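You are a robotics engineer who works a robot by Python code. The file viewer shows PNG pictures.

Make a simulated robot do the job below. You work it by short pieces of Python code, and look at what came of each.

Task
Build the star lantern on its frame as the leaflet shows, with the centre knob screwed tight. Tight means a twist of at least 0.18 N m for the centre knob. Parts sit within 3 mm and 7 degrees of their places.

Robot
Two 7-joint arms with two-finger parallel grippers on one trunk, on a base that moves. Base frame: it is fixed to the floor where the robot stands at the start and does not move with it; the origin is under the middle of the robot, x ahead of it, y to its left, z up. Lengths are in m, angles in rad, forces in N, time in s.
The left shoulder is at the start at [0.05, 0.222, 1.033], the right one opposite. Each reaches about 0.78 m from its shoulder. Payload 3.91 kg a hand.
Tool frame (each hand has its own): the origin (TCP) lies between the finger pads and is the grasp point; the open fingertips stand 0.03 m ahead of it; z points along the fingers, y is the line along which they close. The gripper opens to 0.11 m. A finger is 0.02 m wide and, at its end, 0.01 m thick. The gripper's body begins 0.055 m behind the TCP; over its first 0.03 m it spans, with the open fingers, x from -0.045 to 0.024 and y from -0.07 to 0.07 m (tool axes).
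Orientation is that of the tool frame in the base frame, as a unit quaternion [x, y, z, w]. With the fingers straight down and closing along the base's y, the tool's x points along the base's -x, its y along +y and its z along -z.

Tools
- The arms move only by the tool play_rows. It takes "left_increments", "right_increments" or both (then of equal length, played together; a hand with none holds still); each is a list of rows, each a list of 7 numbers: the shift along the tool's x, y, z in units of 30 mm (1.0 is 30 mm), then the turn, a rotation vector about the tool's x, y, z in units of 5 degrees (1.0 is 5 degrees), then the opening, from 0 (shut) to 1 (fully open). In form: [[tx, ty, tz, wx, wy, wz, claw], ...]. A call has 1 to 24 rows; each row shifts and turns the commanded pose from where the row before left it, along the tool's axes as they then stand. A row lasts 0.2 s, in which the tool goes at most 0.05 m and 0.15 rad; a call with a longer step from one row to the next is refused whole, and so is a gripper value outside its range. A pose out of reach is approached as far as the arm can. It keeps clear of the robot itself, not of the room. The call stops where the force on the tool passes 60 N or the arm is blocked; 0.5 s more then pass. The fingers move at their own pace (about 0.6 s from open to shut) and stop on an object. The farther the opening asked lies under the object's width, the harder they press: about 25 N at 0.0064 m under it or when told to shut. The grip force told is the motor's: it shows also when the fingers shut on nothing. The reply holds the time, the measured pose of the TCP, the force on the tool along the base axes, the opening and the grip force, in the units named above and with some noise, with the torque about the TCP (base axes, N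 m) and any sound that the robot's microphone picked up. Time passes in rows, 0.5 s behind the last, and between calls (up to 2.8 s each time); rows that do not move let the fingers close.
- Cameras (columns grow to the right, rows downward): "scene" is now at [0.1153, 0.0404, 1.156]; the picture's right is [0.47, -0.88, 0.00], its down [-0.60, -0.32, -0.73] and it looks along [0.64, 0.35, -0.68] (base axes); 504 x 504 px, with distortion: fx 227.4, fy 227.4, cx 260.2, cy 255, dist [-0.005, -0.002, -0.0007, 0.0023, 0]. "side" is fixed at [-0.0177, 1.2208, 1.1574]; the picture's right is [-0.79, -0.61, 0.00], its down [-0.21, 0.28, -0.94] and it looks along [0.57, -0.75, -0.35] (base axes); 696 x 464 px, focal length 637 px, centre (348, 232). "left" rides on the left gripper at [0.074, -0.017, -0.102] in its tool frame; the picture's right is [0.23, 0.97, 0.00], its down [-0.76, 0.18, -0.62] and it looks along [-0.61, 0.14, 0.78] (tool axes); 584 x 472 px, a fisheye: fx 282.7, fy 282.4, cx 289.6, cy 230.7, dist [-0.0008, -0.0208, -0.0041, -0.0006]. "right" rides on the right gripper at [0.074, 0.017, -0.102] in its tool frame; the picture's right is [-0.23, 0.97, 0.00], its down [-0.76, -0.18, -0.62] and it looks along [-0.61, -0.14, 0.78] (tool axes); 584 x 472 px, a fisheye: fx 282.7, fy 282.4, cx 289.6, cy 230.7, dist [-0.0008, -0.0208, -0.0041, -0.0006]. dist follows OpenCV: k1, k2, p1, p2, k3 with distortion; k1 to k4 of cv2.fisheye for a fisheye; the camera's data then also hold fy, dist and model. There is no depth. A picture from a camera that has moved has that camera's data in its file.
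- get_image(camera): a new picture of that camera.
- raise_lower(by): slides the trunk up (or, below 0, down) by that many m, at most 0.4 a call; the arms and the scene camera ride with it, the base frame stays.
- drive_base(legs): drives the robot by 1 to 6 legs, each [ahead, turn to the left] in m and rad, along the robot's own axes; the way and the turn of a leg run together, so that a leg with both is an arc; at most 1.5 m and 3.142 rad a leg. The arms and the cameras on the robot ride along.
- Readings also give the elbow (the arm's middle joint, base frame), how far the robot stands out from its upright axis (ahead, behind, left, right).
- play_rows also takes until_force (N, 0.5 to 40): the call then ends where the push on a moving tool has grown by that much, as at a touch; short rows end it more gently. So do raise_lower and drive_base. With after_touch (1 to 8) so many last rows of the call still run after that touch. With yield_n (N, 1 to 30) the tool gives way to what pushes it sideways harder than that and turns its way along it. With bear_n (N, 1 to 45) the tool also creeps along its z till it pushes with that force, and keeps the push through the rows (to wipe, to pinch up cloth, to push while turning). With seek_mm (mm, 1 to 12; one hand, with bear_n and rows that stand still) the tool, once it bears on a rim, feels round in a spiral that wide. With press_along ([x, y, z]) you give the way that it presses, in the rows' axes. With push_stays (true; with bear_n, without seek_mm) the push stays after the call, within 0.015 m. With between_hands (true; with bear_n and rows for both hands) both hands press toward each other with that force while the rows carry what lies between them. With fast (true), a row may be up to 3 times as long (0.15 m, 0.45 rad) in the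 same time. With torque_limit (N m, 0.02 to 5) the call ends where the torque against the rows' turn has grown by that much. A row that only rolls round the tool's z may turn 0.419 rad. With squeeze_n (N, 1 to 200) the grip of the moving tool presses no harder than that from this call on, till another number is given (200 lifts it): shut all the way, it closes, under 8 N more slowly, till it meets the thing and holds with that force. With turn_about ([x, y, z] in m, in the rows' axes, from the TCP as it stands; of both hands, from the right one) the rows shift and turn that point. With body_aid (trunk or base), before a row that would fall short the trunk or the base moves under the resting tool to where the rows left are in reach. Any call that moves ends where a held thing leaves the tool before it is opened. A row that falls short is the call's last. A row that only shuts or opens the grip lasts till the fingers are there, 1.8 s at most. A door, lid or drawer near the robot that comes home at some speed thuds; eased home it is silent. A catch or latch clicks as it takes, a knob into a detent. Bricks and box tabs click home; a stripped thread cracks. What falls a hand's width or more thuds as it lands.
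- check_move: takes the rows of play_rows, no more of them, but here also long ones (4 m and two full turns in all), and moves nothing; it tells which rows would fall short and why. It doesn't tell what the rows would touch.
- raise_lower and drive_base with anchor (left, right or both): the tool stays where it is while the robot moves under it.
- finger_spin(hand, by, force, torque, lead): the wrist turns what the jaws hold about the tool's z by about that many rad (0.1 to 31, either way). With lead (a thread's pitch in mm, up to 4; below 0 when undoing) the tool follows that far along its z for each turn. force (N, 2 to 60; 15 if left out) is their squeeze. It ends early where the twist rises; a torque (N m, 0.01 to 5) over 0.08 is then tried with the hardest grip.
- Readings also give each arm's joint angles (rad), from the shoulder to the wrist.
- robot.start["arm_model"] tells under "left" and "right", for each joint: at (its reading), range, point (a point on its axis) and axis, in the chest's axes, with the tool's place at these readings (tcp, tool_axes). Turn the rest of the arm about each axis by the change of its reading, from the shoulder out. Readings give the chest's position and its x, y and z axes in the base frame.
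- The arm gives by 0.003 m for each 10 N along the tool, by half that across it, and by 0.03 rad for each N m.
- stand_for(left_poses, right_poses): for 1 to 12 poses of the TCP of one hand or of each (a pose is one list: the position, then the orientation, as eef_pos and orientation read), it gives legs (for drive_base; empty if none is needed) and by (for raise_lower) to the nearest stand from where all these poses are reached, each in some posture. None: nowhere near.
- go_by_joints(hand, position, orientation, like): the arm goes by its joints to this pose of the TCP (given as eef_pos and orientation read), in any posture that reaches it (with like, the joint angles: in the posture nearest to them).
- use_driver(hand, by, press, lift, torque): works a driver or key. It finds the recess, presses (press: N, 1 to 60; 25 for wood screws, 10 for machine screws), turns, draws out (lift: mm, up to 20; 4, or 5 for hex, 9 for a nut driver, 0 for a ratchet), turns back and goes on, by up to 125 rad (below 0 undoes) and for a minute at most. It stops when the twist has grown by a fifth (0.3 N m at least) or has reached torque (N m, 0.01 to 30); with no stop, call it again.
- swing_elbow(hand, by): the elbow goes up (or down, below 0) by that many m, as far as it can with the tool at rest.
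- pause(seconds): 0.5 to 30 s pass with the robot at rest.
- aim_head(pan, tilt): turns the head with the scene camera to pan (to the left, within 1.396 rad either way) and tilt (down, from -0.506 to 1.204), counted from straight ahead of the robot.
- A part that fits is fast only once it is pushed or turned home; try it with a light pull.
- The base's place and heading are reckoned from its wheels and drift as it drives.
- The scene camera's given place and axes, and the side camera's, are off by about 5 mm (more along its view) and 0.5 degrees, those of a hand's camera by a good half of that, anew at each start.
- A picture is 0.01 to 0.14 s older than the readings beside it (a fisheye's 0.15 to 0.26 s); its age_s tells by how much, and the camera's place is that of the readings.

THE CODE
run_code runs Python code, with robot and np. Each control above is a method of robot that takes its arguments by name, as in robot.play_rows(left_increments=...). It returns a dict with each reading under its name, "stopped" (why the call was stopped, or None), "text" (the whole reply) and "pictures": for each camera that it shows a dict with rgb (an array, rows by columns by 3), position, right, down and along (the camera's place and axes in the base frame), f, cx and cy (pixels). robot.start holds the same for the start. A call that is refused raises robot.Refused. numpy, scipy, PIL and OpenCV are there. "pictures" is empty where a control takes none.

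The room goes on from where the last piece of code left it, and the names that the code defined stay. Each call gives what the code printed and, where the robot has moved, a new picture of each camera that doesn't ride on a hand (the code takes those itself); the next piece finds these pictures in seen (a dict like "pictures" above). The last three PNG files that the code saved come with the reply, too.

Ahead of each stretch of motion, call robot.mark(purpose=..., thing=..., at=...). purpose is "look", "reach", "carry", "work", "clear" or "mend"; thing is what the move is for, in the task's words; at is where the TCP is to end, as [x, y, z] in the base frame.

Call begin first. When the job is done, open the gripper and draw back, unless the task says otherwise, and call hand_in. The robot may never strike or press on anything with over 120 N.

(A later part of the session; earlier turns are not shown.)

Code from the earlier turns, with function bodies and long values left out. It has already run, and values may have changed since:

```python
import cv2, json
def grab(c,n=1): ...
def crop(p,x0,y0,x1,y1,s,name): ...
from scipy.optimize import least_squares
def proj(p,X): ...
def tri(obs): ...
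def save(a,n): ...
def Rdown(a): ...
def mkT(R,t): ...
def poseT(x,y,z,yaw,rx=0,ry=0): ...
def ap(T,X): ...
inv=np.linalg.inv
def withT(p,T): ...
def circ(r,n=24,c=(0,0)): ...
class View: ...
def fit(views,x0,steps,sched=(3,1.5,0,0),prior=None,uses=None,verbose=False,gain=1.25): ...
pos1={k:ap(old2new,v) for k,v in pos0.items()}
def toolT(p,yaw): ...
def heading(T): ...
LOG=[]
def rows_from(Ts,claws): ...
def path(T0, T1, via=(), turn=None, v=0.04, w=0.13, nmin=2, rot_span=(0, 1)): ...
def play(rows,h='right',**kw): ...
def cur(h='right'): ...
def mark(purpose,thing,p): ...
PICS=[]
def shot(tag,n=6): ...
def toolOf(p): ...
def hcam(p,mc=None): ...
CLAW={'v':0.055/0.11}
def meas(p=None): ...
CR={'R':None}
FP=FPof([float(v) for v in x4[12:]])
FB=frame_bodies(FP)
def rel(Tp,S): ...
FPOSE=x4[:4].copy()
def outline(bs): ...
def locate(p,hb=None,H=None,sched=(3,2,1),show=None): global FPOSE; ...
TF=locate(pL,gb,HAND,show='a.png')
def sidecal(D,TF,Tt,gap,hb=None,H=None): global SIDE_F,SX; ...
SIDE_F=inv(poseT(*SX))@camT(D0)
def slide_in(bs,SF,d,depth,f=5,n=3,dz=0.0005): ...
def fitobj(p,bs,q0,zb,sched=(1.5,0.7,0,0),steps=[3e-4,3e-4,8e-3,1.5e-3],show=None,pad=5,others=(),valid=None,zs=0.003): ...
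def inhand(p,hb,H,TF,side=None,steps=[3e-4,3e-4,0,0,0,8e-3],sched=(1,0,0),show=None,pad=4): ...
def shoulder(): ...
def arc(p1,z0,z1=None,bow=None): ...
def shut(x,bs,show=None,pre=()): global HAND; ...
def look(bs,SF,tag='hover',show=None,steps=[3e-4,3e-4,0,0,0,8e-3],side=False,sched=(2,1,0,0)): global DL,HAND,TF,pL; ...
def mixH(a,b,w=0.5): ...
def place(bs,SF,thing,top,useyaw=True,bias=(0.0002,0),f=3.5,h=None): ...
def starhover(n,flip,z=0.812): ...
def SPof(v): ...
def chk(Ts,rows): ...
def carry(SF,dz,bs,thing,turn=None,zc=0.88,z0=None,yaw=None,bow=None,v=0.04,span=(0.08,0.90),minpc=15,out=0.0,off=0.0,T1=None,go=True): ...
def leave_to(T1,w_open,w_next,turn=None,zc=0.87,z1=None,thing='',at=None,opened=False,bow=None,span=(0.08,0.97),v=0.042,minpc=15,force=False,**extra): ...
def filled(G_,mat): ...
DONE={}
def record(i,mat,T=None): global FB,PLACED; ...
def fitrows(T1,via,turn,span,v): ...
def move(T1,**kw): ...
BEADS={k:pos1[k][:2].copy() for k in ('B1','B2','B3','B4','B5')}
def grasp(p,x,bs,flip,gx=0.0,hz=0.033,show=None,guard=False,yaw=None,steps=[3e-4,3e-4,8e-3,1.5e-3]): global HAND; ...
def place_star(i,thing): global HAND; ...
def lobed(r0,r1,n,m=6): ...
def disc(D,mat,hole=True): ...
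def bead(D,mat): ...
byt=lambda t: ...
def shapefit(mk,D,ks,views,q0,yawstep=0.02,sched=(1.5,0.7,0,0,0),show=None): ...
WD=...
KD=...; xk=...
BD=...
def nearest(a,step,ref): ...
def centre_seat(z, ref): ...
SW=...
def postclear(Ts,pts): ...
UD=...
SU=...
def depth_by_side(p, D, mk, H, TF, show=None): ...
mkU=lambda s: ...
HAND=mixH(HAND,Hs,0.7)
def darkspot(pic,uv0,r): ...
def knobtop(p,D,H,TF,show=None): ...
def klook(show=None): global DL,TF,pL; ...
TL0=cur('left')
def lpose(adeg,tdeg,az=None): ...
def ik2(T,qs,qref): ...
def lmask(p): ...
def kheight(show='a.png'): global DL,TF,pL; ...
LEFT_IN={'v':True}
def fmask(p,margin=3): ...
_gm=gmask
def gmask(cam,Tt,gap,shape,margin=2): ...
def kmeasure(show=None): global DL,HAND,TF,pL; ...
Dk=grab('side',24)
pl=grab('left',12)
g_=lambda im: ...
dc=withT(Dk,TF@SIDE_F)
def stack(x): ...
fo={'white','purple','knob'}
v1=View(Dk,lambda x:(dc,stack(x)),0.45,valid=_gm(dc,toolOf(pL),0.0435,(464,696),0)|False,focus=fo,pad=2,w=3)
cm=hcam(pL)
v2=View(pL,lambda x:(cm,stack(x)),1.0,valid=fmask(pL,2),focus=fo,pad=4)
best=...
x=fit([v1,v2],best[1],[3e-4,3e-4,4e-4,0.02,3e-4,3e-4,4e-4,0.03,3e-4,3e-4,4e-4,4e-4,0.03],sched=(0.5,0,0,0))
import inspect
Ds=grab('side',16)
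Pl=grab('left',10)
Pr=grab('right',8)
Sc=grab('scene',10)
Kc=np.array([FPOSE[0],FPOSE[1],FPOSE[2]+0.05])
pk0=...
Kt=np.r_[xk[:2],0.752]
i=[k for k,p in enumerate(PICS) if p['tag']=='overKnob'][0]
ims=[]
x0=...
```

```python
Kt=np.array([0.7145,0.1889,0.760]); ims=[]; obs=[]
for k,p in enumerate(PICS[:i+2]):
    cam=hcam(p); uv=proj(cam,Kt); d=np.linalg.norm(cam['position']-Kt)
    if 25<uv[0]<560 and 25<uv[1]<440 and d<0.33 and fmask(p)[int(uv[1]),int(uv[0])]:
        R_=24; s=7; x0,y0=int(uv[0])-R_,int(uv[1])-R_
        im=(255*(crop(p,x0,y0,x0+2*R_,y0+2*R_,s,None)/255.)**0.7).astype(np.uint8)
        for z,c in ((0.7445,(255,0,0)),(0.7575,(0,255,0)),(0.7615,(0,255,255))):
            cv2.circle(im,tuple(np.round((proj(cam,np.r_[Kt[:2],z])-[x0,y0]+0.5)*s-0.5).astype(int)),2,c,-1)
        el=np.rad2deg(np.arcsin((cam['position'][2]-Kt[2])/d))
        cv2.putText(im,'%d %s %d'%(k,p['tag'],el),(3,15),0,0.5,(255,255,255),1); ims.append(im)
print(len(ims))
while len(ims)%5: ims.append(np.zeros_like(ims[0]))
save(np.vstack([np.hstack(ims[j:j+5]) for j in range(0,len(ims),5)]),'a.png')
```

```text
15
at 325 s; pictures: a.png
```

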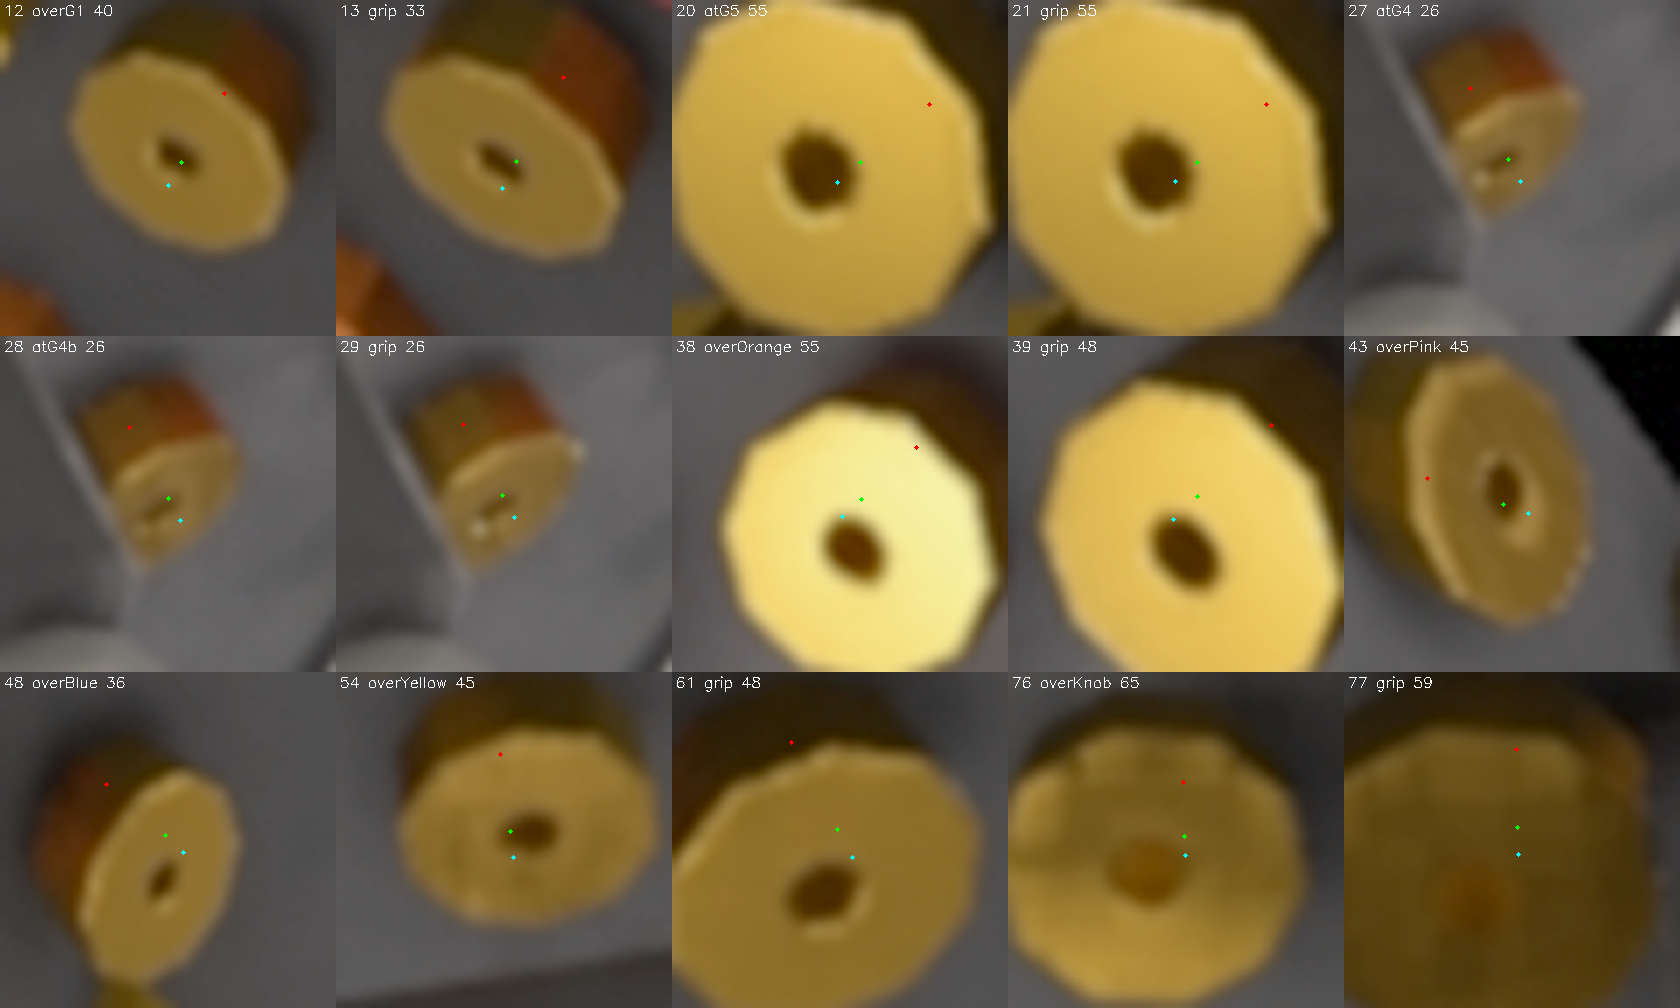

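```python
picks={12:(178,158),13:(164,163),20:(146,172),27:(162,160),29:(158,174),38:(181,214),39:(178,215),43:(161,156),48:(161,209),54:(193,161),61:(150,221),76:(139,200),77:(132,225)}
obs=[]
for k,(u,v) in picks.items():
    cam=hcam(PICS[k]); uv=proj(cam,Kt); x0,y0=int(uv[0])-24,int(uv[1])-24
    obs.append((cam,np.array([x0+(u+0.5)/7-0.5,y0+(v+0.5)/7-0.5])))
X,res=tri(obs); print(X,res)
# leaflet pictures of the knob
print(LOG[-1]['text'])
```

```text
[0.7109 0.1893 0.7603] [array([-2.8, -0.6]), array([-1.4, -1.1]), array([-2.1, -0.4]), array([-0.3,  1.4]), array([ 0.6, -0.6]), array([-1.8, -0.9]), array([-1.5, -0.1]), array([-0.3, -1.2]), array([ 0.5, -1.5]), array([-0.7, -1. ]), array([ 0.7, -1.6]), array([ 1. , -0.1]), array([ 0.6, -3.6])]
clock: 324.7
left_eef_pos: [0.3304, 0.6617, 0.7802]
left_orientation: [-0.164, 0.951, 0.044, 0.26]
left_ft_force: [-0.7, -0.9, 8.2]
left_mean force: [-0.51, 0.06, 7.85]
left_still pressing with: 7
left_torque: [-0.01, -0.03, -0.04]
left_finger_gap: 0.0
left_gripper_force: 13.0
left_joint angles: [0.911, 0.36, -1.258, 2.072, 0.621, -1.545, 0.866]
left_elbow: [0.0007, 0.769, 0.8655]
right_eef_pos: [0.4667, 0.7087, 0.8333]
right_orientation: [0.582, 0.813, 0.006, -0.003]
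right_ft_force: [-1.0, 0.4, -1.4]
right_mean force: [0.25, -0.12, -0.29]
right_torque: [0.01, -0.01, 0.01]
right_finger_gap: 0.0435
right_gripper_force: 0.0
right_joint angles: [1.436, 0.438, -1.408, 1.426, -1.712, 1.644, 0.012]
right_elbow: [0.5456, 0.433, 1.0019]
trunk travel left (down, up): [-0.277, 0.205]
robot x, y, heading: [0.085, 0.3598, 0.942]
stands out: [0.586, 0.293, 0.37, 0.397]
chest position: [0.0857, 0.3612, 1.0354]
chest axes: [[0.589, 0.8081, 0.0005], [-0.8081, 0.589, -0.0001], [-0.0004, -0.0004, 1.0]]
head pan, tilt: [-0.719, 0.782]
fingers rolled: 6.336
strokes: 5
stopped: the twist at the wrist rose to the torque asked for
at 325 s; pictures: none, as the robot has not moved
```

```python
save(cv2.resize(Ds['rgb'],None,fx=2,fy=2,interpolation=cv2.INTER_CUBIC),'a.png'); save(cv2.resize(Sc['rgb'],None,fx=2,fy=2,interpolation=cv2.INTER_CUBIC),'b.png')
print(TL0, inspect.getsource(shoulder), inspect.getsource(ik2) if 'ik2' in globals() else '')
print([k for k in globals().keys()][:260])
```

```text
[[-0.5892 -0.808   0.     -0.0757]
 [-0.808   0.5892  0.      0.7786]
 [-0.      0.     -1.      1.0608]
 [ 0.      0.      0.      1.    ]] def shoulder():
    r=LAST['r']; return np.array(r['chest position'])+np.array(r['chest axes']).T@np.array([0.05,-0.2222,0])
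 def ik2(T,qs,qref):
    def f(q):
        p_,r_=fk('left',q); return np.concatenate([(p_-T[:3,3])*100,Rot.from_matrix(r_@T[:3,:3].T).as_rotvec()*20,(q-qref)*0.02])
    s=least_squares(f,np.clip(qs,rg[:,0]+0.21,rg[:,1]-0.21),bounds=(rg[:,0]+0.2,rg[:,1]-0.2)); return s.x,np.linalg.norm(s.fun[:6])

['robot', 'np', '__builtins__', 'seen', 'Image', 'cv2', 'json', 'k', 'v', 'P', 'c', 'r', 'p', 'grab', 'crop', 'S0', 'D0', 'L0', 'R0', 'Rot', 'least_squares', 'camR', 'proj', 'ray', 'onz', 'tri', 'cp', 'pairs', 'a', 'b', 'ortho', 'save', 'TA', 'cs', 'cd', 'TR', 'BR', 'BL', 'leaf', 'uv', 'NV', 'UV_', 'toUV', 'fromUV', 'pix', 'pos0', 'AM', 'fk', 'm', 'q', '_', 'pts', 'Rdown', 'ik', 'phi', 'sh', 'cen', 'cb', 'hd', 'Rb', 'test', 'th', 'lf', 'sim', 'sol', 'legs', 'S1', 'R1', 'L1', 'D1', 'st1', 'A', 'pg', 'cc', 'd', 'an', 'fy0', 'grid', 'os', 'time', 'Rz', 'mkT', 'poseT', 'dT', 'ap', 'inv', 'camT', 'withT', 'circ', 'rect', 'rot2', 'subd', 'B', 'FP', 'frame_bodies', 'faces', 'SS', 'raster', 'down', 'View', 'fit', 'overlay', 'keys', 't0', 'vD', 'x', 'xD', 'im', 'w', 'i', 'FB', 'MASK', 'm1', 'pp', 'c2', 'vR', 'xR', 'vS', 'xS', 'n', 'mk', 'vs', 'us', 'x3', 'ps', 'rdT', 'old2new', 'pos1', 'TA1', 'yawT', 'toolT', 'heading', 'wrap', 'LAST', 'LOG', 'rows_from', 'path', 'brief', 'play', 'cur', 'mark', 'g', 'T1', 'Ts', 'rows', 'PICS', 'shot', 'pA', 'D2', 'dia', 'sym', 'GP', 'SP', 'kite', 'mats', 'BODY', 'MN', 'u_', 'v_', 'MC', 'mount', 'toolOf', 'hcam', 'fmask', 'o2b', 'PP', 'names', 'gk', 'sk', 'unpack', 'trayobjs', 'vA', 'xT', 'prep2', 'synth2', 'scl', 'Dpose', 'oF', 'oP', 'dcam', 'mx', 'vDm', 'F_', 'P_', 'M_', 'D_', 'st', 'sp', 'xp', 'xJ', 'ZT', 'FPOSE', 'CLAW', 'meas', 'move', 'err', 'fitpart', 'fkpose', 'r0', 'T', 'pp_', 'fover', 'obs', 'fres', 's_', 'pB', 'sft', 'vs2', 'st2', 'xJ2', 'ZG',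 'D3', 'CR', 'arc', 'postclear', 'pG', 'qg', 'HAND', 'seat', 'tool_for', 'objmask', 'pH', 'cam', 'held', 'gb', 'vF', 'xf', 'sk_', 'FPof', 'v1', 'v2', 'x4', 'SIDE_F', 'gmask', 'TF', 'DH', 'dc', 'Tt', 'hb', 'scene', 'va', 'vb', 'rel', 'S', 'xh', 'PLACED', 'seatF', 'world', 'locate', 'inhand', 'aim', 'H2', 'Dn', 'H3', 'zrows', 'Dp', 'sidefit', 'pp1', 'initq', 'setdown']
at 325 s; pictures: a.png, b.png
```

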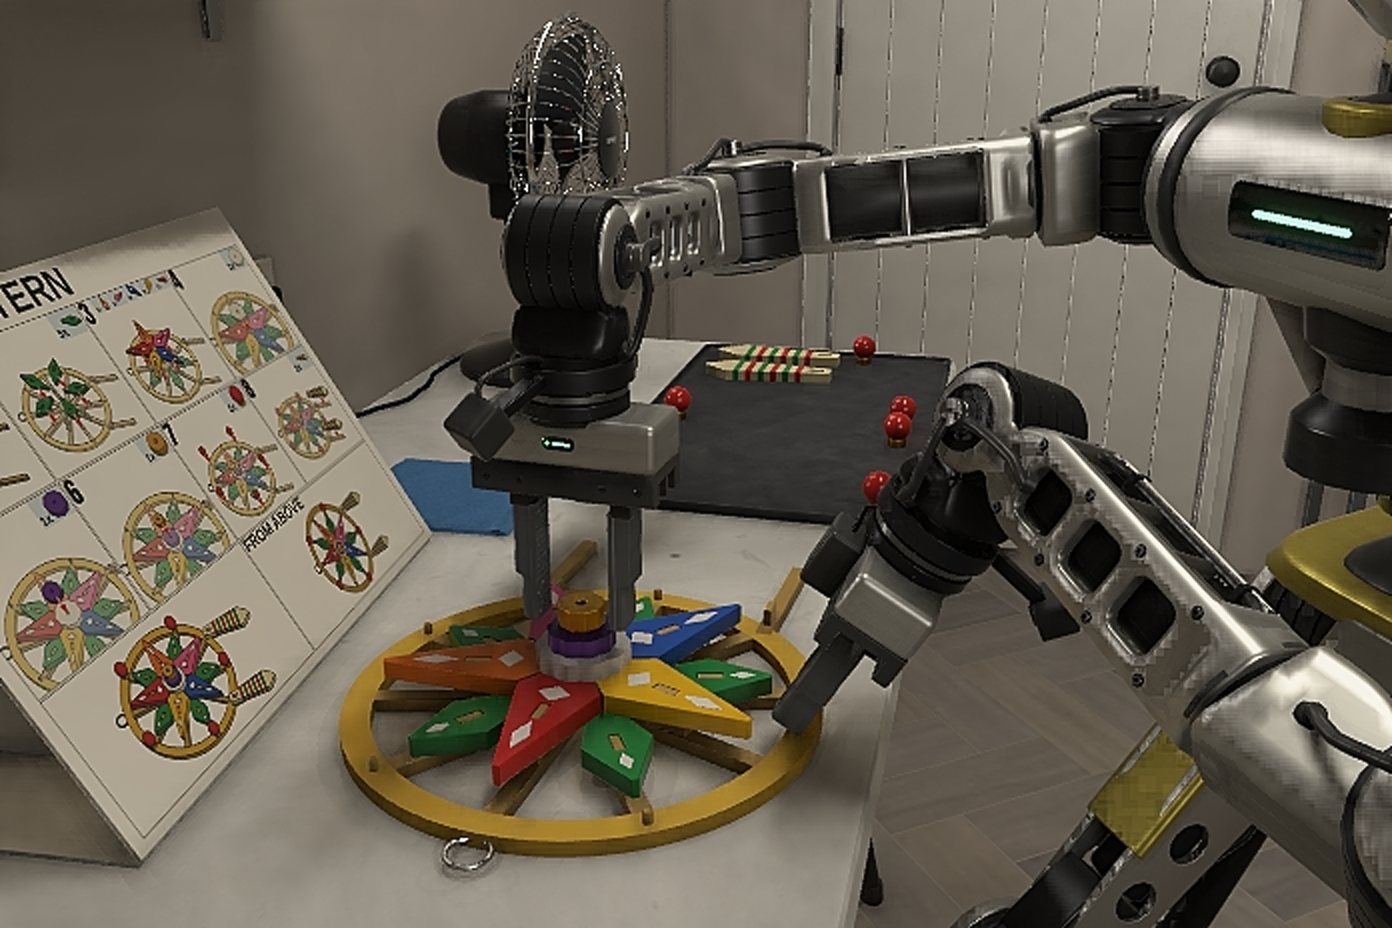

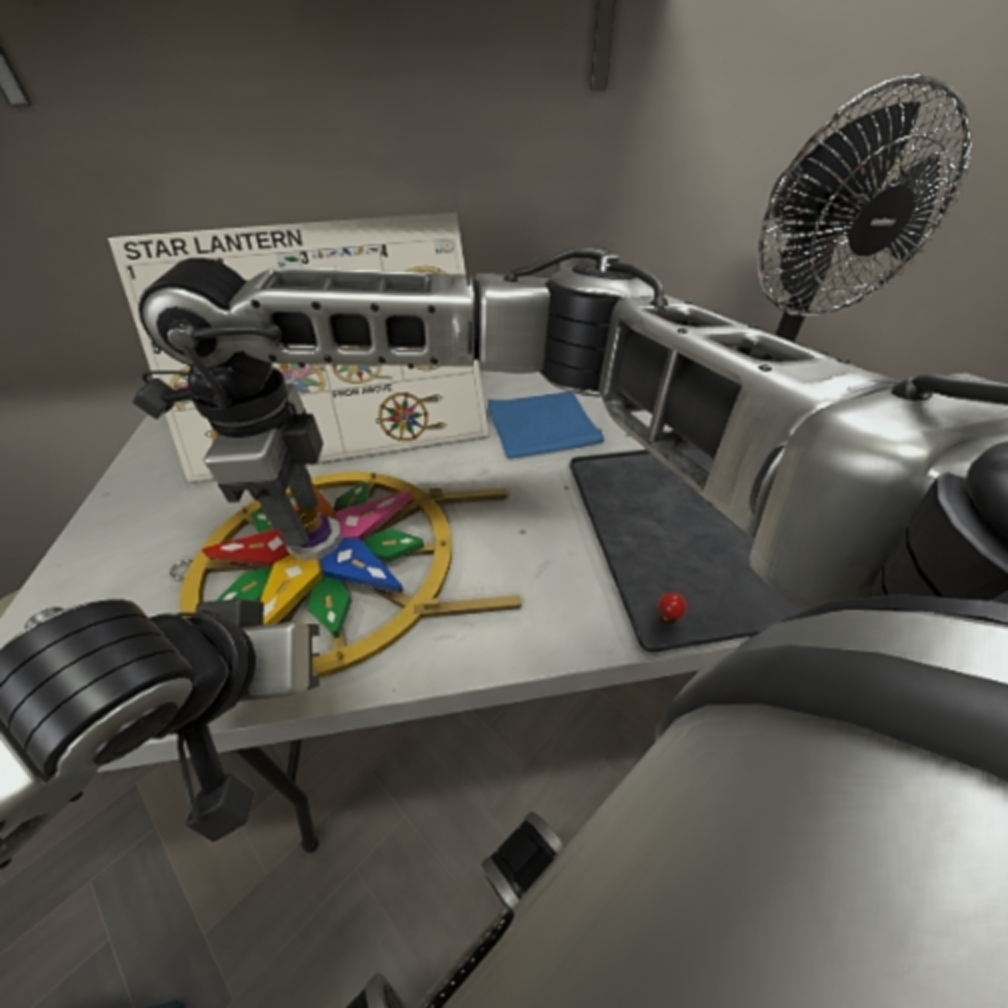

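```python
LC={}
for nm,a,b in (('BL',(140,865),(188,482)),('BR',(431,540),(488,434)),('TR',(219,208),(457,213))):
    X,res=tri([(Ds,(np.array(a)+0.5)/2-0.5),(Sc,(np.array(b)+0.5)/2-0.5)]); LC[nm]=X; print(nm,X,res)
nL=np.cross(LC['BR']-LC['BL'],LC['TR']-LC['BR']); nL/=np.linalg.norm(nL); nL*=np.sign(nL@(FPOSE[:3]-LC['BL'])); print('normal',nL)
for a in range(0,360,72):
    X=ap(poseT(*FPOSE),[FP['pr']*np.cos(np.deg2rad(a)),FP['pr']*np.sin(np.deg2rad(a)),0]); print(a,X,'leaflet dist',nL@(X-LC['BL']),'shoulder',np.linalg.norm((X-shoulder())[:2]))
CR['R']=Rdown(heading(meas())); print(rel(meas(),mkT(CR['R'],meas()[:3,3])))
T1=toolT([*BEADS['B2'],0.7435+0.039+0.045],np.deg2rad(45))
via=arc(T1[:3,3],0.90,0.87); pk,Ts,rows,ex=fitrows(T1,via,None,(0.1,0.97),0.042); print(len(rows),pk,ex,postclear(Ts,np.zeros((1,3)))); print(np.array([T[:3,3] for T in Ts]))
TLn=cur('left')
for pe in ([0.10,0.76,0.88],[0.14,0.72,0.90],[0.08,0.80,0.90]):
    TLe=mkT(TLn[:3,:3],pe); TsL=path(TLn,TLe,[TLn[:3,3]+[0,0,0.07]-0.03*TLn[:3,2]]*2,v=0.03); rL=rows_from(TsL,np.linspace(0,1,len(TsL)-1))
    print(pe,len(rL),proj(Ds,np.array(pe))*2,robot.check_move(left_increments=rL)['text'])
```

```text
BL [0.5447 0.9631 0.7401] [array([-3.5, -4.6]), array([0.1, 2.2])]
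BR [0.7447 0.5887 0.7394] [array([-2. , -3.2]), array([0., 2.])]
TR [0.8784 0.6565 1.0047] [array([-0.6, -2.1]), array([0.1, 1.4])]
normal [-0.7676 -0.4109  0.4918]
0 [0.5127 0.5737 0.7493] leaflet dist 0.18912408721575952 shoulder 0.37322663202342
72 [0.6068 0.7051 0.7493] leaflet dist 0.06291022268474275 shoulder 0.534865601804044
144 [0.5108 0.8352 0.7493] leaflet dist 0.08313326537521176 shoulder 0.6044128055382533
216 [0.3574 0.7841 0.7493] leaflet dist 0.2218456576448784 shoulder 0.5172048155298479
288 [0.3586 0.6225 0.7493] leaflet dist 0.2873515880378716 shoulder 0.35751196598376983
(array([ 0., -0.,  0.]), array([-0.24,  0.69,  0.  ]))
19 {'turn': None, 'rot_span': (0.1, 0.97), 'v': 0.042, 'w': 0.13} {} 25.6
[[0.4679 0.7081 0.8338]
 [0.4685 0.7066 0.8536]
 [0.4784 0.6786 0.8771]
 [0.4912 0.6416 0.8835]
 [0.5037 0.6039 0.8858]
 [0.5157 0.5659 0.8864]
 [0.527  0.5277 0.8861]
 [0.5374 0.4894 0.8852]
 [0.5468 0.4507 0.8838]
 [0.5548 0.4118 0.8822]
 [0.561  0.3725 0.8803]
 [0.565  0.333  0.8782]
 [0.5659 0.2933 0.8757]
 [0.5629 0.2537 0.8726]
 [0.5552 0.2149 0.8683]
 [0.5426 0.1784 0.8594]
 [0.5354 0.1628 0.8394]
 [0.5351 0.1624 0.8275]]
[0.1, 0.76, 0.88] 12 [1164.367  736.302] left hand would fall short: row 9, 10, 12 (row 9: joint 4 at its end (1 is at the shoulder); short by 0.011 m and 0.0 rad; the last pose is in reach with the trunk moved by -0.05 m; with body_aid the robot looks for a place from which the rows are in reach)
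[0.14, 0.72, 0.9] 11 [1108.3642  625.6025] left hand would fall short: row 9, 10, 11 (row 9: joint 4 at its end (1 is at the shoulder); short by 0.026 m and 0.0 rad; the last pose is in reach with the trunk moved by -0.1 m; with body_aid the robot looks for a place from which the rows are in reach)
[0.08, 0.8, 0.9] 14 [1190.194   755.1273] every row is in reach
at 325 s; pictures: scene, side
```

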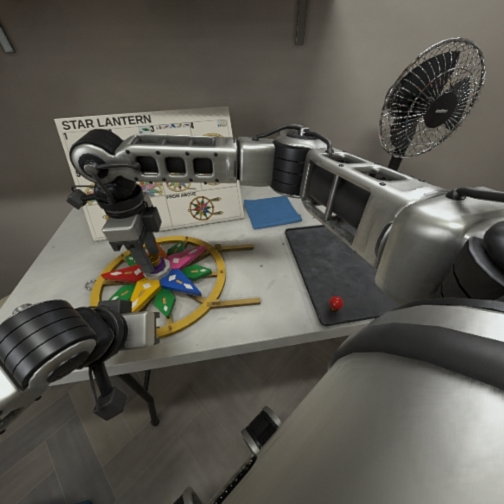

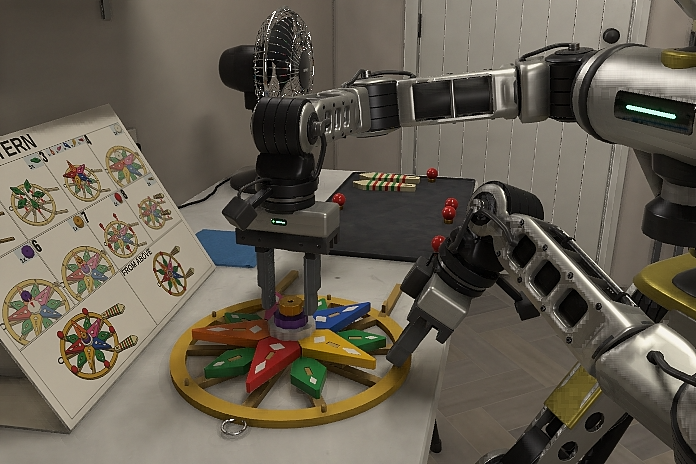

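```python
TLe=mkT(TLn[:3,:3],[0.08,0.80,0.90]); TsL=path(TLn,TLe,[TLn[:3,3]+[0,0,0.07]-0.03*TLn[:3,2]]*2,v=0.03)
dL=np.array([np.linalg.norm(T[:3,3]-TLn[:3,3]) for T in TsL[1:]]); rL=rows_from(TsL,np.clip((dL-0.06)/0.15,0,1))
mark('clear','frame',TLe[:3,3]); r=play(rL,h='left'); LEFT_IN['v']=False; print(r['left_joint angles'],r['left_elbow'])
if not r['stopped']:
    leave_to.thing='centre knob'
    r=leave_to(T1,0.0435,0.0435,zc=0.90,z1=0.87,thing='red bead',at=[*BEADS['B2'],0.7825],opened=True,span=(0.1,0.97))
    p=shot('overB2',8); save(cv2.resize(p['rgb'],None,fx=2,fy=2,interpolation=cv2.INTER_CUBIC),'a.png')
    uv=proj(hcam(p),[*BEADS['B2'],0.762]); print(uv); x0,y0=int(uv[0])-45,int(uv[1])-45; crop(p,x0,y0,x0+90,y0+90,9,'b.png')
```

```text
t 328.0 p [0.084  0.7988 0.8994] yaw -160.5 F [-0.9, 0.7, -0.8] M [-0.02, -0.03, 0.0] gap 0.1101 gf 0.0 stop 
[0.646, 1.541, -0.51, 2.424, 1.508, -1.173, 0.293] [-0.2882, 0.7287, 1.0284]
   rows 19 0.13 {} post clearance 25.3 
t 331.9 p [0.5352 0.1651 0.8215] yaw 45.4 F [-0.3, 0.6, 0.6] M [0.02, -0.03, -0.01] gap 0.0435 gf 0.1 stop 
   q [1.421, 2.492, -1.635, 2.346, -1.588, 1.367, 0.0]
[288.9433 167.6003]
at 332 s; pictures: scene, side, a.png, b.png
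```

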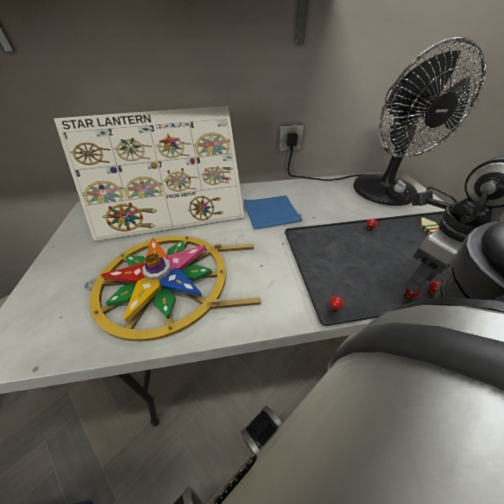

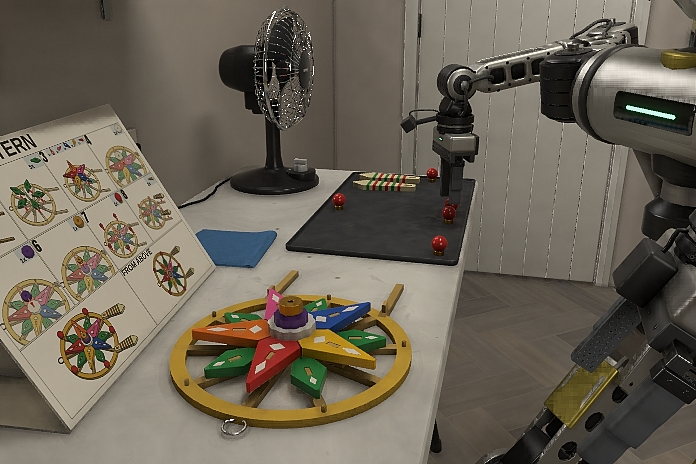

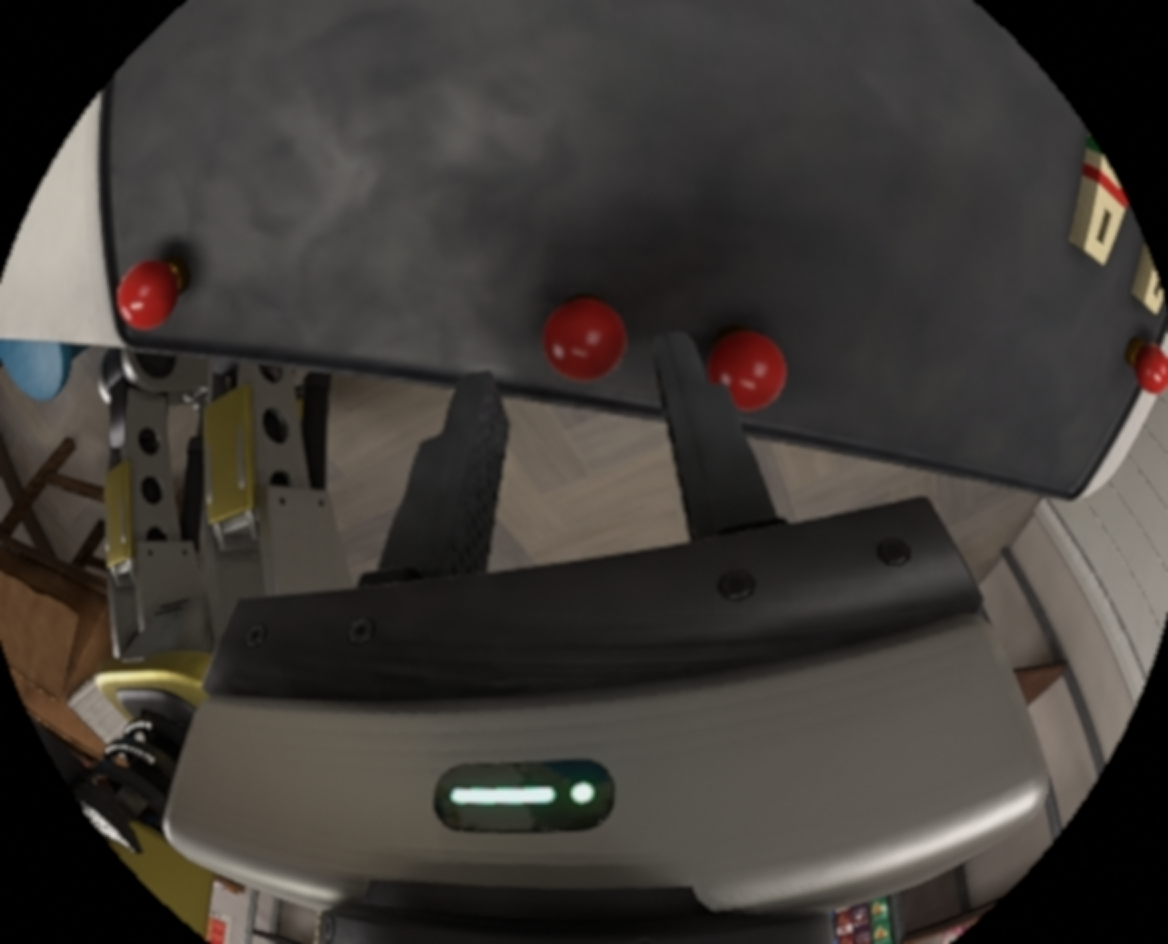

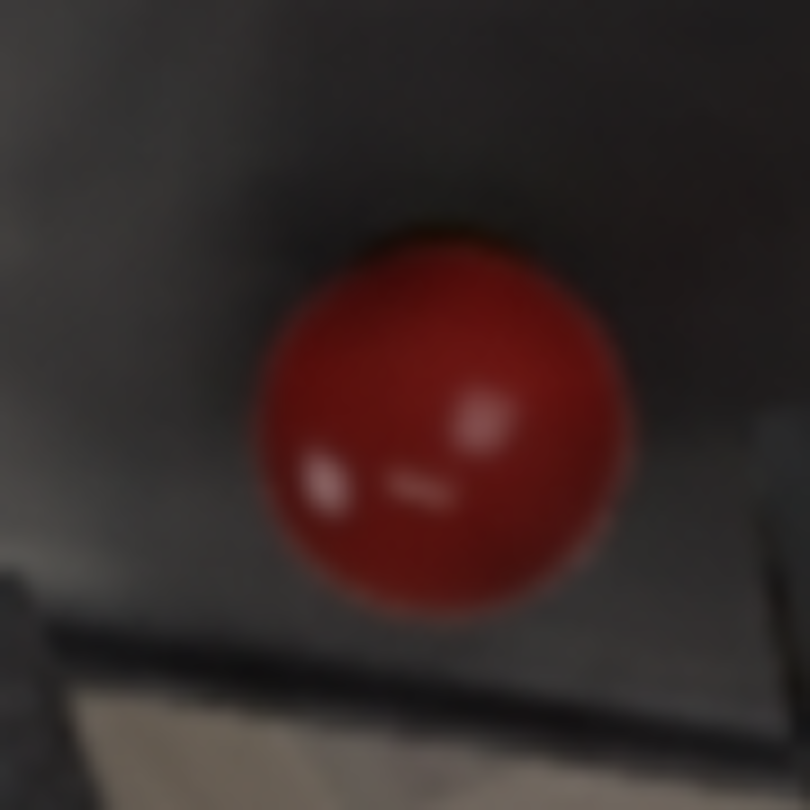

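```python
from scipy.ndimage import map_coordinates
def cone(p,cam,X,r=0.0125,valid=None,show=None,it=4,rng=3.0):
    # axis and half angle of a red ball's outline
    im=p['rgb'].astype(np.float32); red=im[...,0]-0.5*(im[...,1]+im[...,2]); gr=im[...,1]
    ch=im[...,0]-1.25*im[...,1]
    a=X-cam['position']; L=np.linalg.norm(a); a=a/L; al=np.arcsin(r/L); px=1/cam['f']; n=90
    for k in range(it):
        e1=np.cross(a,cam['down']); e1/=np.linalg.norm(e1); e2=np.cross(a,e1); ph=np.arange(n)*2*np.pi/n
        U=np.cos(ph)[:,None]*e1+np.sin(ph)[:,None]*e2; W=(12 if k==0 else 5 if k==1 else rng); s=np.arange(-W,W+0.01,0.125); th=al+s*px
        Dv=np.cos(th)[None,:,None]*a+np.sin(th)[None,:,None]*U[:,None,:]; uv=proj(cam,cam['position']+Dv)
        smp=lambda A: map_coordinates(A,[uv[...,1],uv[...,0]],order=1,mode='nearest')
        if k<2:
            g=smp((im[...,0]-1.6*im[...,1]>3).astype(np.float32)); e=np.array([s[np.argmax(gi<0.5)] if gi[0]>0.5 and gi.min()<0.5 else np.nan for gi in g]); w=np.ones(n)
        else:
            C=np.stack([smp(im[...,c]) for c in range(3)],-1); ci=C[:,:8].mean(1); co=C[:,-8:].mean(1); dv=ci-co
            # use the colour direction that ignores plain brightness
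            dq=dv-dv.mean(1,keepdims=True); t=((C-co[:,None])*dq[:,None]).sum(-1)/np.maximum((dv*dq).sum(-1),1e-6)[:,None]
            e=s[0]+np.clip(t,-0.15,1.15).mean(1)*(s[-1]-s[0]); w=np.clip(np.linalg.norm(dq,axis=1)/25,0,1); w[ci[:,0]<1.7*ci[:,1]]=0; w[co[:,0]>2.0*co[:,1]+4]=0
        if valid is not None: w=w*(smp(valid.astype(np.float32))[:,::4].min(1)>0.5)
        ok=np.isfinite(e)&(w>0); A=np.c_[np.ones(n),np.cos(ph),np.sin(ph)]
        so=least_squares(lambda z:((A@z-np.nan_to_num(e))*w)[ok],np.zeros(3),loss='soft_l1',f_scale=0.2); z=so.x
        pts=proj(cam,cam['position']+np.cos(al+np.nan_to_num(e)*px)[:,None]*a+np.sin(al+np.nan_to_num(e)*px)[:,None]*U)[ok]
        al+=z[0]*px; a=a+(z[1]*e1+z[2]*e2)*px; a/=np.linalg.norm(a)
    cone.rms=float(np.sqrt(np.mean(so.fun**2))); cone.n=int(ok.sum()); cone.pts=pts
    return a,al
def conepic(p,cam,X,R_=45,s=8,extra=()):
    uv=proj(cam,X); x0,y0=max(0,int(uv[0])-R_),max(0,int(uv[1])-R_); im=(255*(crop(p,x0,y0,x0+2*R_,y0+2*R_,s,None)/255.)**0.6).astype(np.uint8)
    f=lambda q: tuple(int(v) for v in np.round((q-[x0,y0]+0.5)*s-0.5))
    for q in cone.pts: cv2.circle(im,f(q),1,(0,255,255),-1)
    for P_,c in extra:
        for q in proj(cam,P_): cv2.circle(im,f(q),1,c,-1)
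    return im
res={}
for nm in BEADS:
    X=np.r_[BEADS[nm],0.765]; obs=[]
    for k,pp in enumerate(PICS):
        cam=hcam(pp); uv=proj(cam,X); d=np.linalg.norm(cam['position']-X)
        if 60<uv[0]<524 and 50<uv[1]<440 and d<0.27 and np.hypot(uv[0]-290,uv[1]-231)<245:
            fm=fmask(pp)
            if not fm[int(uv[1]),int(uv[0])]: continue
            try: a,al=cone(pp,cam,X,valid=fm)
            except Exception as e: continue
            if cone.n>60 and cone.rms<0.3: obs.append((k,cam,a,al,cone.rms))
    if len(obs)<2: print(nm,len(obs)); continue
    X,rs=tri([(c,proj(c,c['position']+a)) for k,c,a,al,_ in obs]); print(nm,X); res[nm]=X
    for (k,c,a,al,rm),e in zip(obs,rs): d=np.linalg.norm(X-c['position']); print('    ',k,PICS[k]['tag'],'d',round(d,3),'r',round(d*np.sin(al)*1000,2),'el',round(np.rad2deg(np.arcsin(-a[2]))),e,round(rm,2))
```

```text
B1 [0.4727 0.3164 0.7631]
     65 overWhite d 0.197 r 13.59 el 53 [-0.4  0.2] 0.1
     66 grip d 0.166 r 13.33 el 45 [-0.9  0.3] 0.13
     85 overB2 d 0.238 r 13.29 el 44 [ 0.3 -1. ] 0.12
B2 [0.5381 0.1634 0.764 ]
     0 overG2 d 0.217 r 13.26 el 60 [-1.2 -0.1] 0.08
     1 nearG2 d 0.174 r 13.22 el 51 [-2.9 -2.4] 0.07
     2 nearG2b d 0.175 r 13.38 el 51 [ 0.6 -2.6] 0.06
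     26 overG4 d 0.212 r 13.17 el 46 [2.3 1.1] 0.16
     85 overB2 d 0.18 r 13.16 el 64 [-1.7 -4.5] 0.1
B3 1
B4 [0.7596 0.2161 0.7617]
     19 overG5 d 0.159 r 13.22 el 76 [-1.2  0.5] 0.09
     20 atG5 d 0.13 r 13.5 el 75 [-2.  -0.8] 0.09
     21 grip d 0.13 r 13.51 el 75 [-2.  -0.8] 0.09
     38 overOrange d 0.183 r 13.34 el 57 [ 0.6 -1.6] 0.14
     60 overRed d 0.17 r 13.65 el 68 [2.2 1.8] 0.05
     61 grip d 0.136 r 13.76 el 63 [ 0.2 -2.4] 0.08
     76 overKnob d 0.164 r 13.48 el 81 [ 0.6 -0.2] 0.1
     77 grip d 0.129 r 13.68 el 77 [-0.9 -2.8] 0.08
B5 [ 0.7063 -0.0805  0.7744]
     70 overPurple d 0.156 r 12.56 el 77 [0.3 0.3] 0.06
     71 grip d 0.112 r 12.31 el 72 [-0.5 -0.4] 0.06
at 332 s; pictures: none, as the robot has not moved
```

```python
RB={'r':0.0133}
def ball(p,X,show=None):
    cam=hcam(p); a,al=cone(p,cam,np.array(X,float),r=RB['r'],valid=fmask(p,2)); C=cam['position']+a*RB['r']/np.sin(al); ball.a=a; ball.al=al
    print('   ball',C,'in tool',(ap(inv(toolOf(p)),C)*1000).round(2),'n',cone.n,'rms',round(cone.rms,2))
    if show: save(conepic(p,cam,C),show)
    return C
C=ball(p,np.r_[BEADS['B2'],0.764])
Tg=toolT(C+[0,0,0.018],heading(mkT(CR['R'],[0,0,0])))
r=move(Tg,via=[Tg[:3,3]+[0,0,0.02]],pk=dict(v=0.012),hold=1)
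p=shot('atB',8); C=ball(p,C,'b.png')
```

```text
ball [0.5358 0.1607 0.7635] in tool [-1.62  1.55 58.3 ] n 90 rms 0.1
t 333.2 p [0.5361 0.1627 0.7797] yaw 45.4 F [-0.2, -1.2, 0.1] M [-0.01, -0.03, 0.0] gap 0.0435 gf 0.1 stop 
   ball [0.5373 0.1614 0.7624] in tool [ 0.36 -1.01 19.29] n 90 rms 0.13
at 333 s; pictures: scene, side, b.png
```

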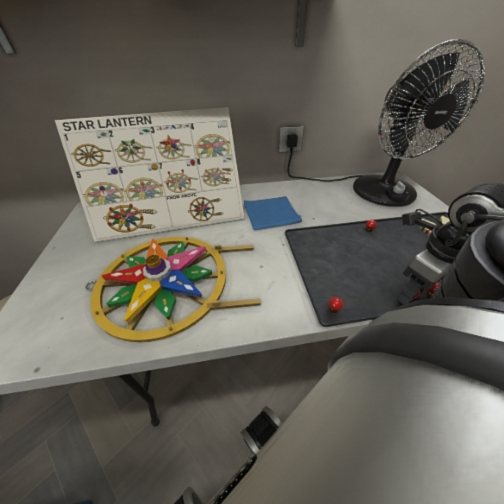

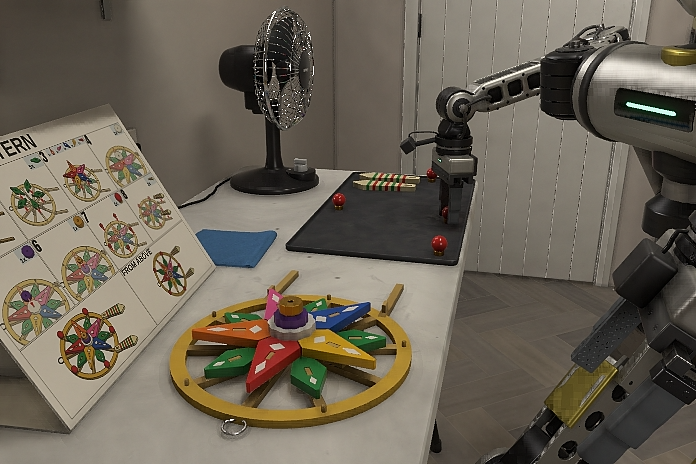

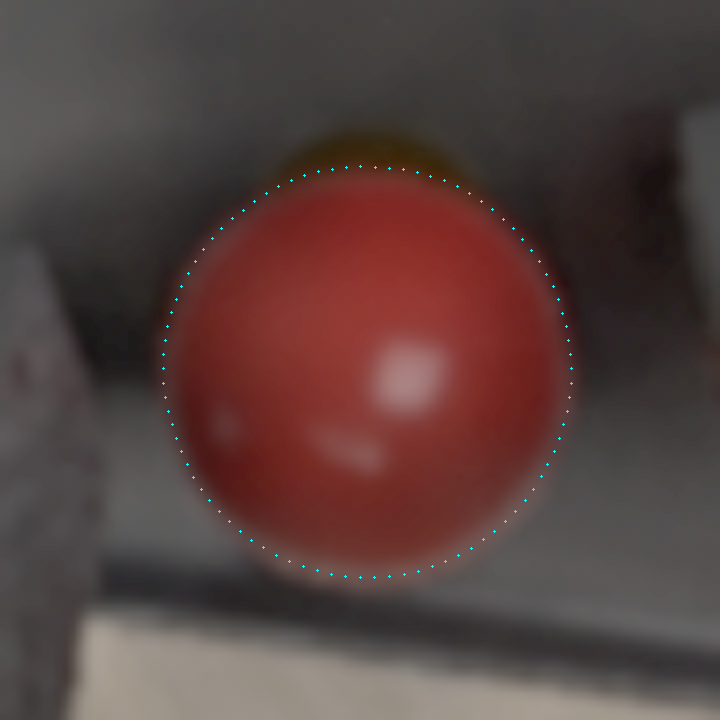

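```python
pAt=p
play([[0,0,0,0,0,0,0]]); CLAW['v']=0.0
p=shot('grip',8); C=ball(p,C,'b.png'); save(cv2.resize(p['rgb'][90:290,190:390],None,fx=4,fy=4,interpolation=cv2.INTER_CUBIC),'a.png')
```

```text
t 334.0 p [0.5357 0.1626 0.7799] yaw 45.4 F [-0.8, -0.2, 0.2] M [0.02, 0.01, 0.0] gap 0.0247 gf 24.8 stop 
   ball [0.5379 0.1606 0.7652] in tool [ 0.63  0.08 16.69] n 41 rms 0.09
at 334 s; pictures: scene, side, b.png, a.png
```

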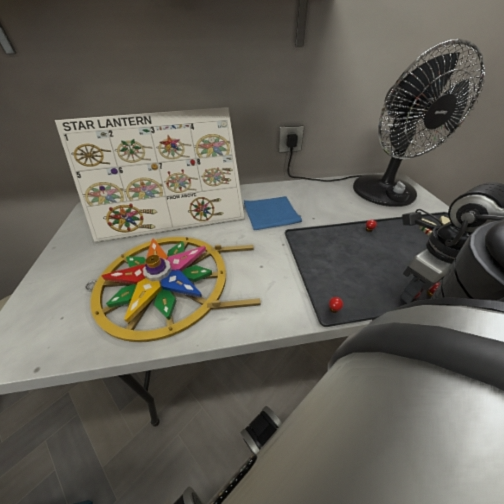

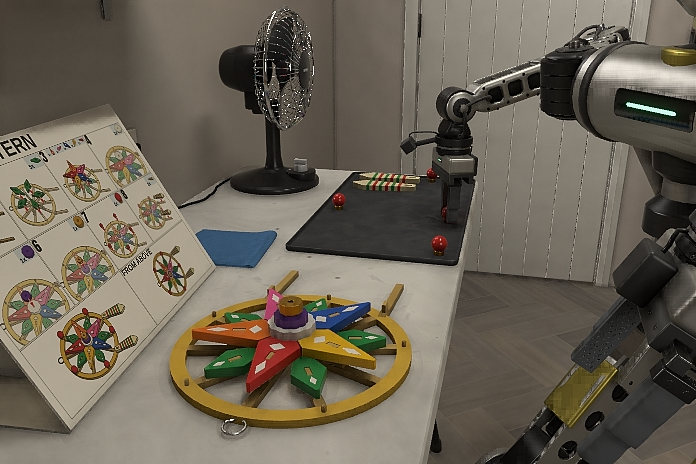

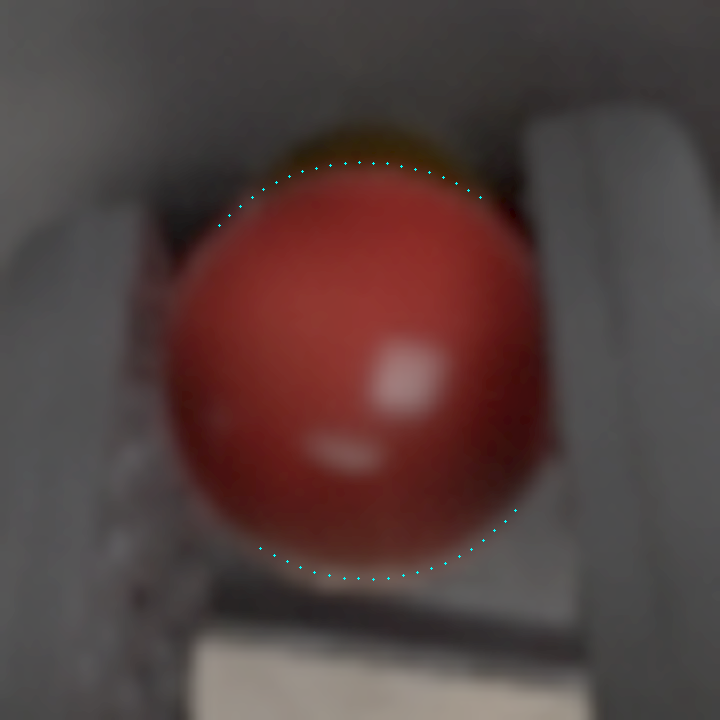

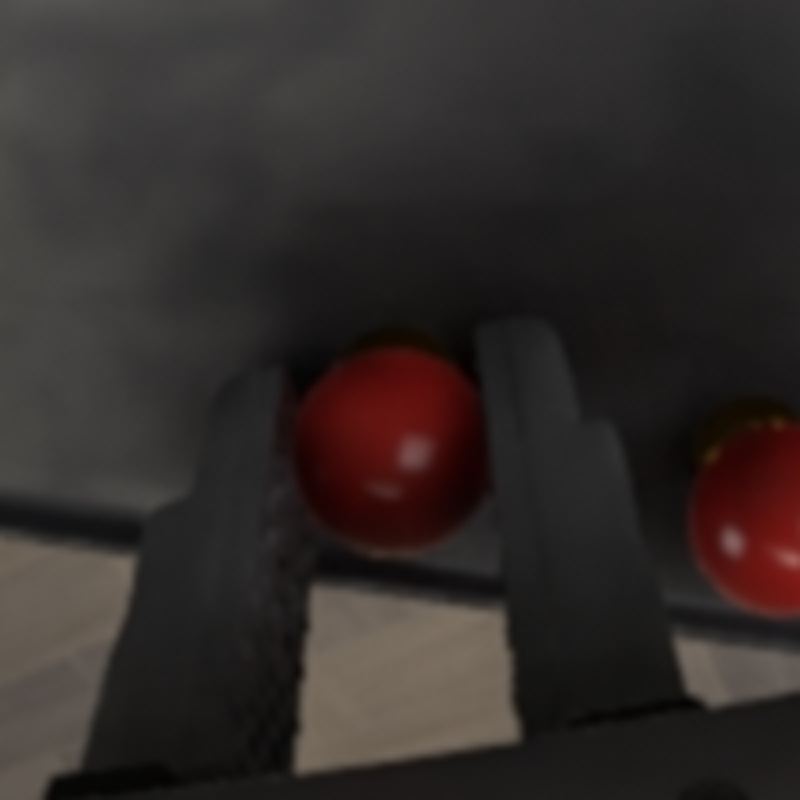

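```python
BD.update(r=0.0132,zc=0.0205); bb=bead(BD,'held')
DONE['knob']=(poseT(0,0,0.0487,0),disc(KD,'knob'),8); PLACED=list(DONE.values())
def pegF(a): return poseT(FP['pr']*np.cos(np.deg2rad(a)),FP['pr']*np.sin(np.deg2rad(a)),0,0)
def holdball(p,C):
    global HAND
    HAND=inv(toolOf(p))@poseT(C[0],C[1],C[2]-BD['zc'],heading(toolOf(p)))
Cc=hcam(p)['position']+ball.a*0.0; d=ball.a; Tt=toolOf(p); o=ap(inv(Tt),hcam(p)['position']); dl=Tt[:3,:3].T@d; Cl=o+dl*(0.0185-o[2])/dl[2]; print(Cl)
holdball(p,ap(Tt,Cl)); del BEADS['B2']
SF=pegF(0); r=carry(SF,0.017,bb,'red bead',yaw=np.deg2rad(108),zc=0.865)
pL=shot('hover',8); DL=grab('side',16); TF=locate(pL,bb,HAND,show='a.png'); sidecal(DL,TF,toolOf(pL),pL['rd']['right_finger_gap'],bb,HAND)
C=ball(pL,ap(toolOf(pL)@HAND,[0,0,BD['zc']])); dc=withT(DL,TF@SIDE_F); S=TF@SF
i1=conepic(pL,hcam(pL),C,extra=[(ap(S,np.c_[circ(0.003),np.full(24,0.007)]),(0,255,0))]); 
uv=proj(dc,C); x0,y0=int(uv[0])-24,int(uv[1])-14; i2=(255*(crop(DL,x0,y0,x0+48,y0+48,15,None)/255.)**0.6).astype(np.uint8)
save(np.hstack([i1,i2]),'b.png')
```

```text
[-0.0005 -0.0002  0.0185]
   nearest bead on the tray 2.1
   rows 17 0.13 {} post clearance 124.0 
t 335.8 p [0.5633 0.2895 0.8615] yaw 67.7 F [0.5, 0.4, 0.4] M [-0.01, -0.03, 0.02] gap 0.0001 gf 17.3 stop stopped in row 7 (right hand): the held thing left the tool; the commanded pose is now the meas
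    ['heard: thud']
   q [1.377, 2.011, -1.367, 2.325, -1.491, 1.527, 0.077]
   frame [ 0.4754  0.6967  0.7613 -1.2417  0.0003 -0.0005] [14.5] 5
   side: frame at [ 0.4541  0.7173  0.7535 -1.2246] [26.6]
numpy/_core/fromnumeric.py:3860: RuntimeWarning: Mean of empty slice.
  return _methods._mean(a, axis=axis, dtype=dtype,
numpy/_core/_methods.py:144: RuntimeWarning: invalid value encountered in scalar divide
  ret = ret.dtype.type(ret / rcount)
   ball [0.5648 0.2885 0.8447] in tool [-0.51 -0.19 18.5 ] n 0 rms nan
at 336 s; pictures: scene, side, a.png, b.png
```

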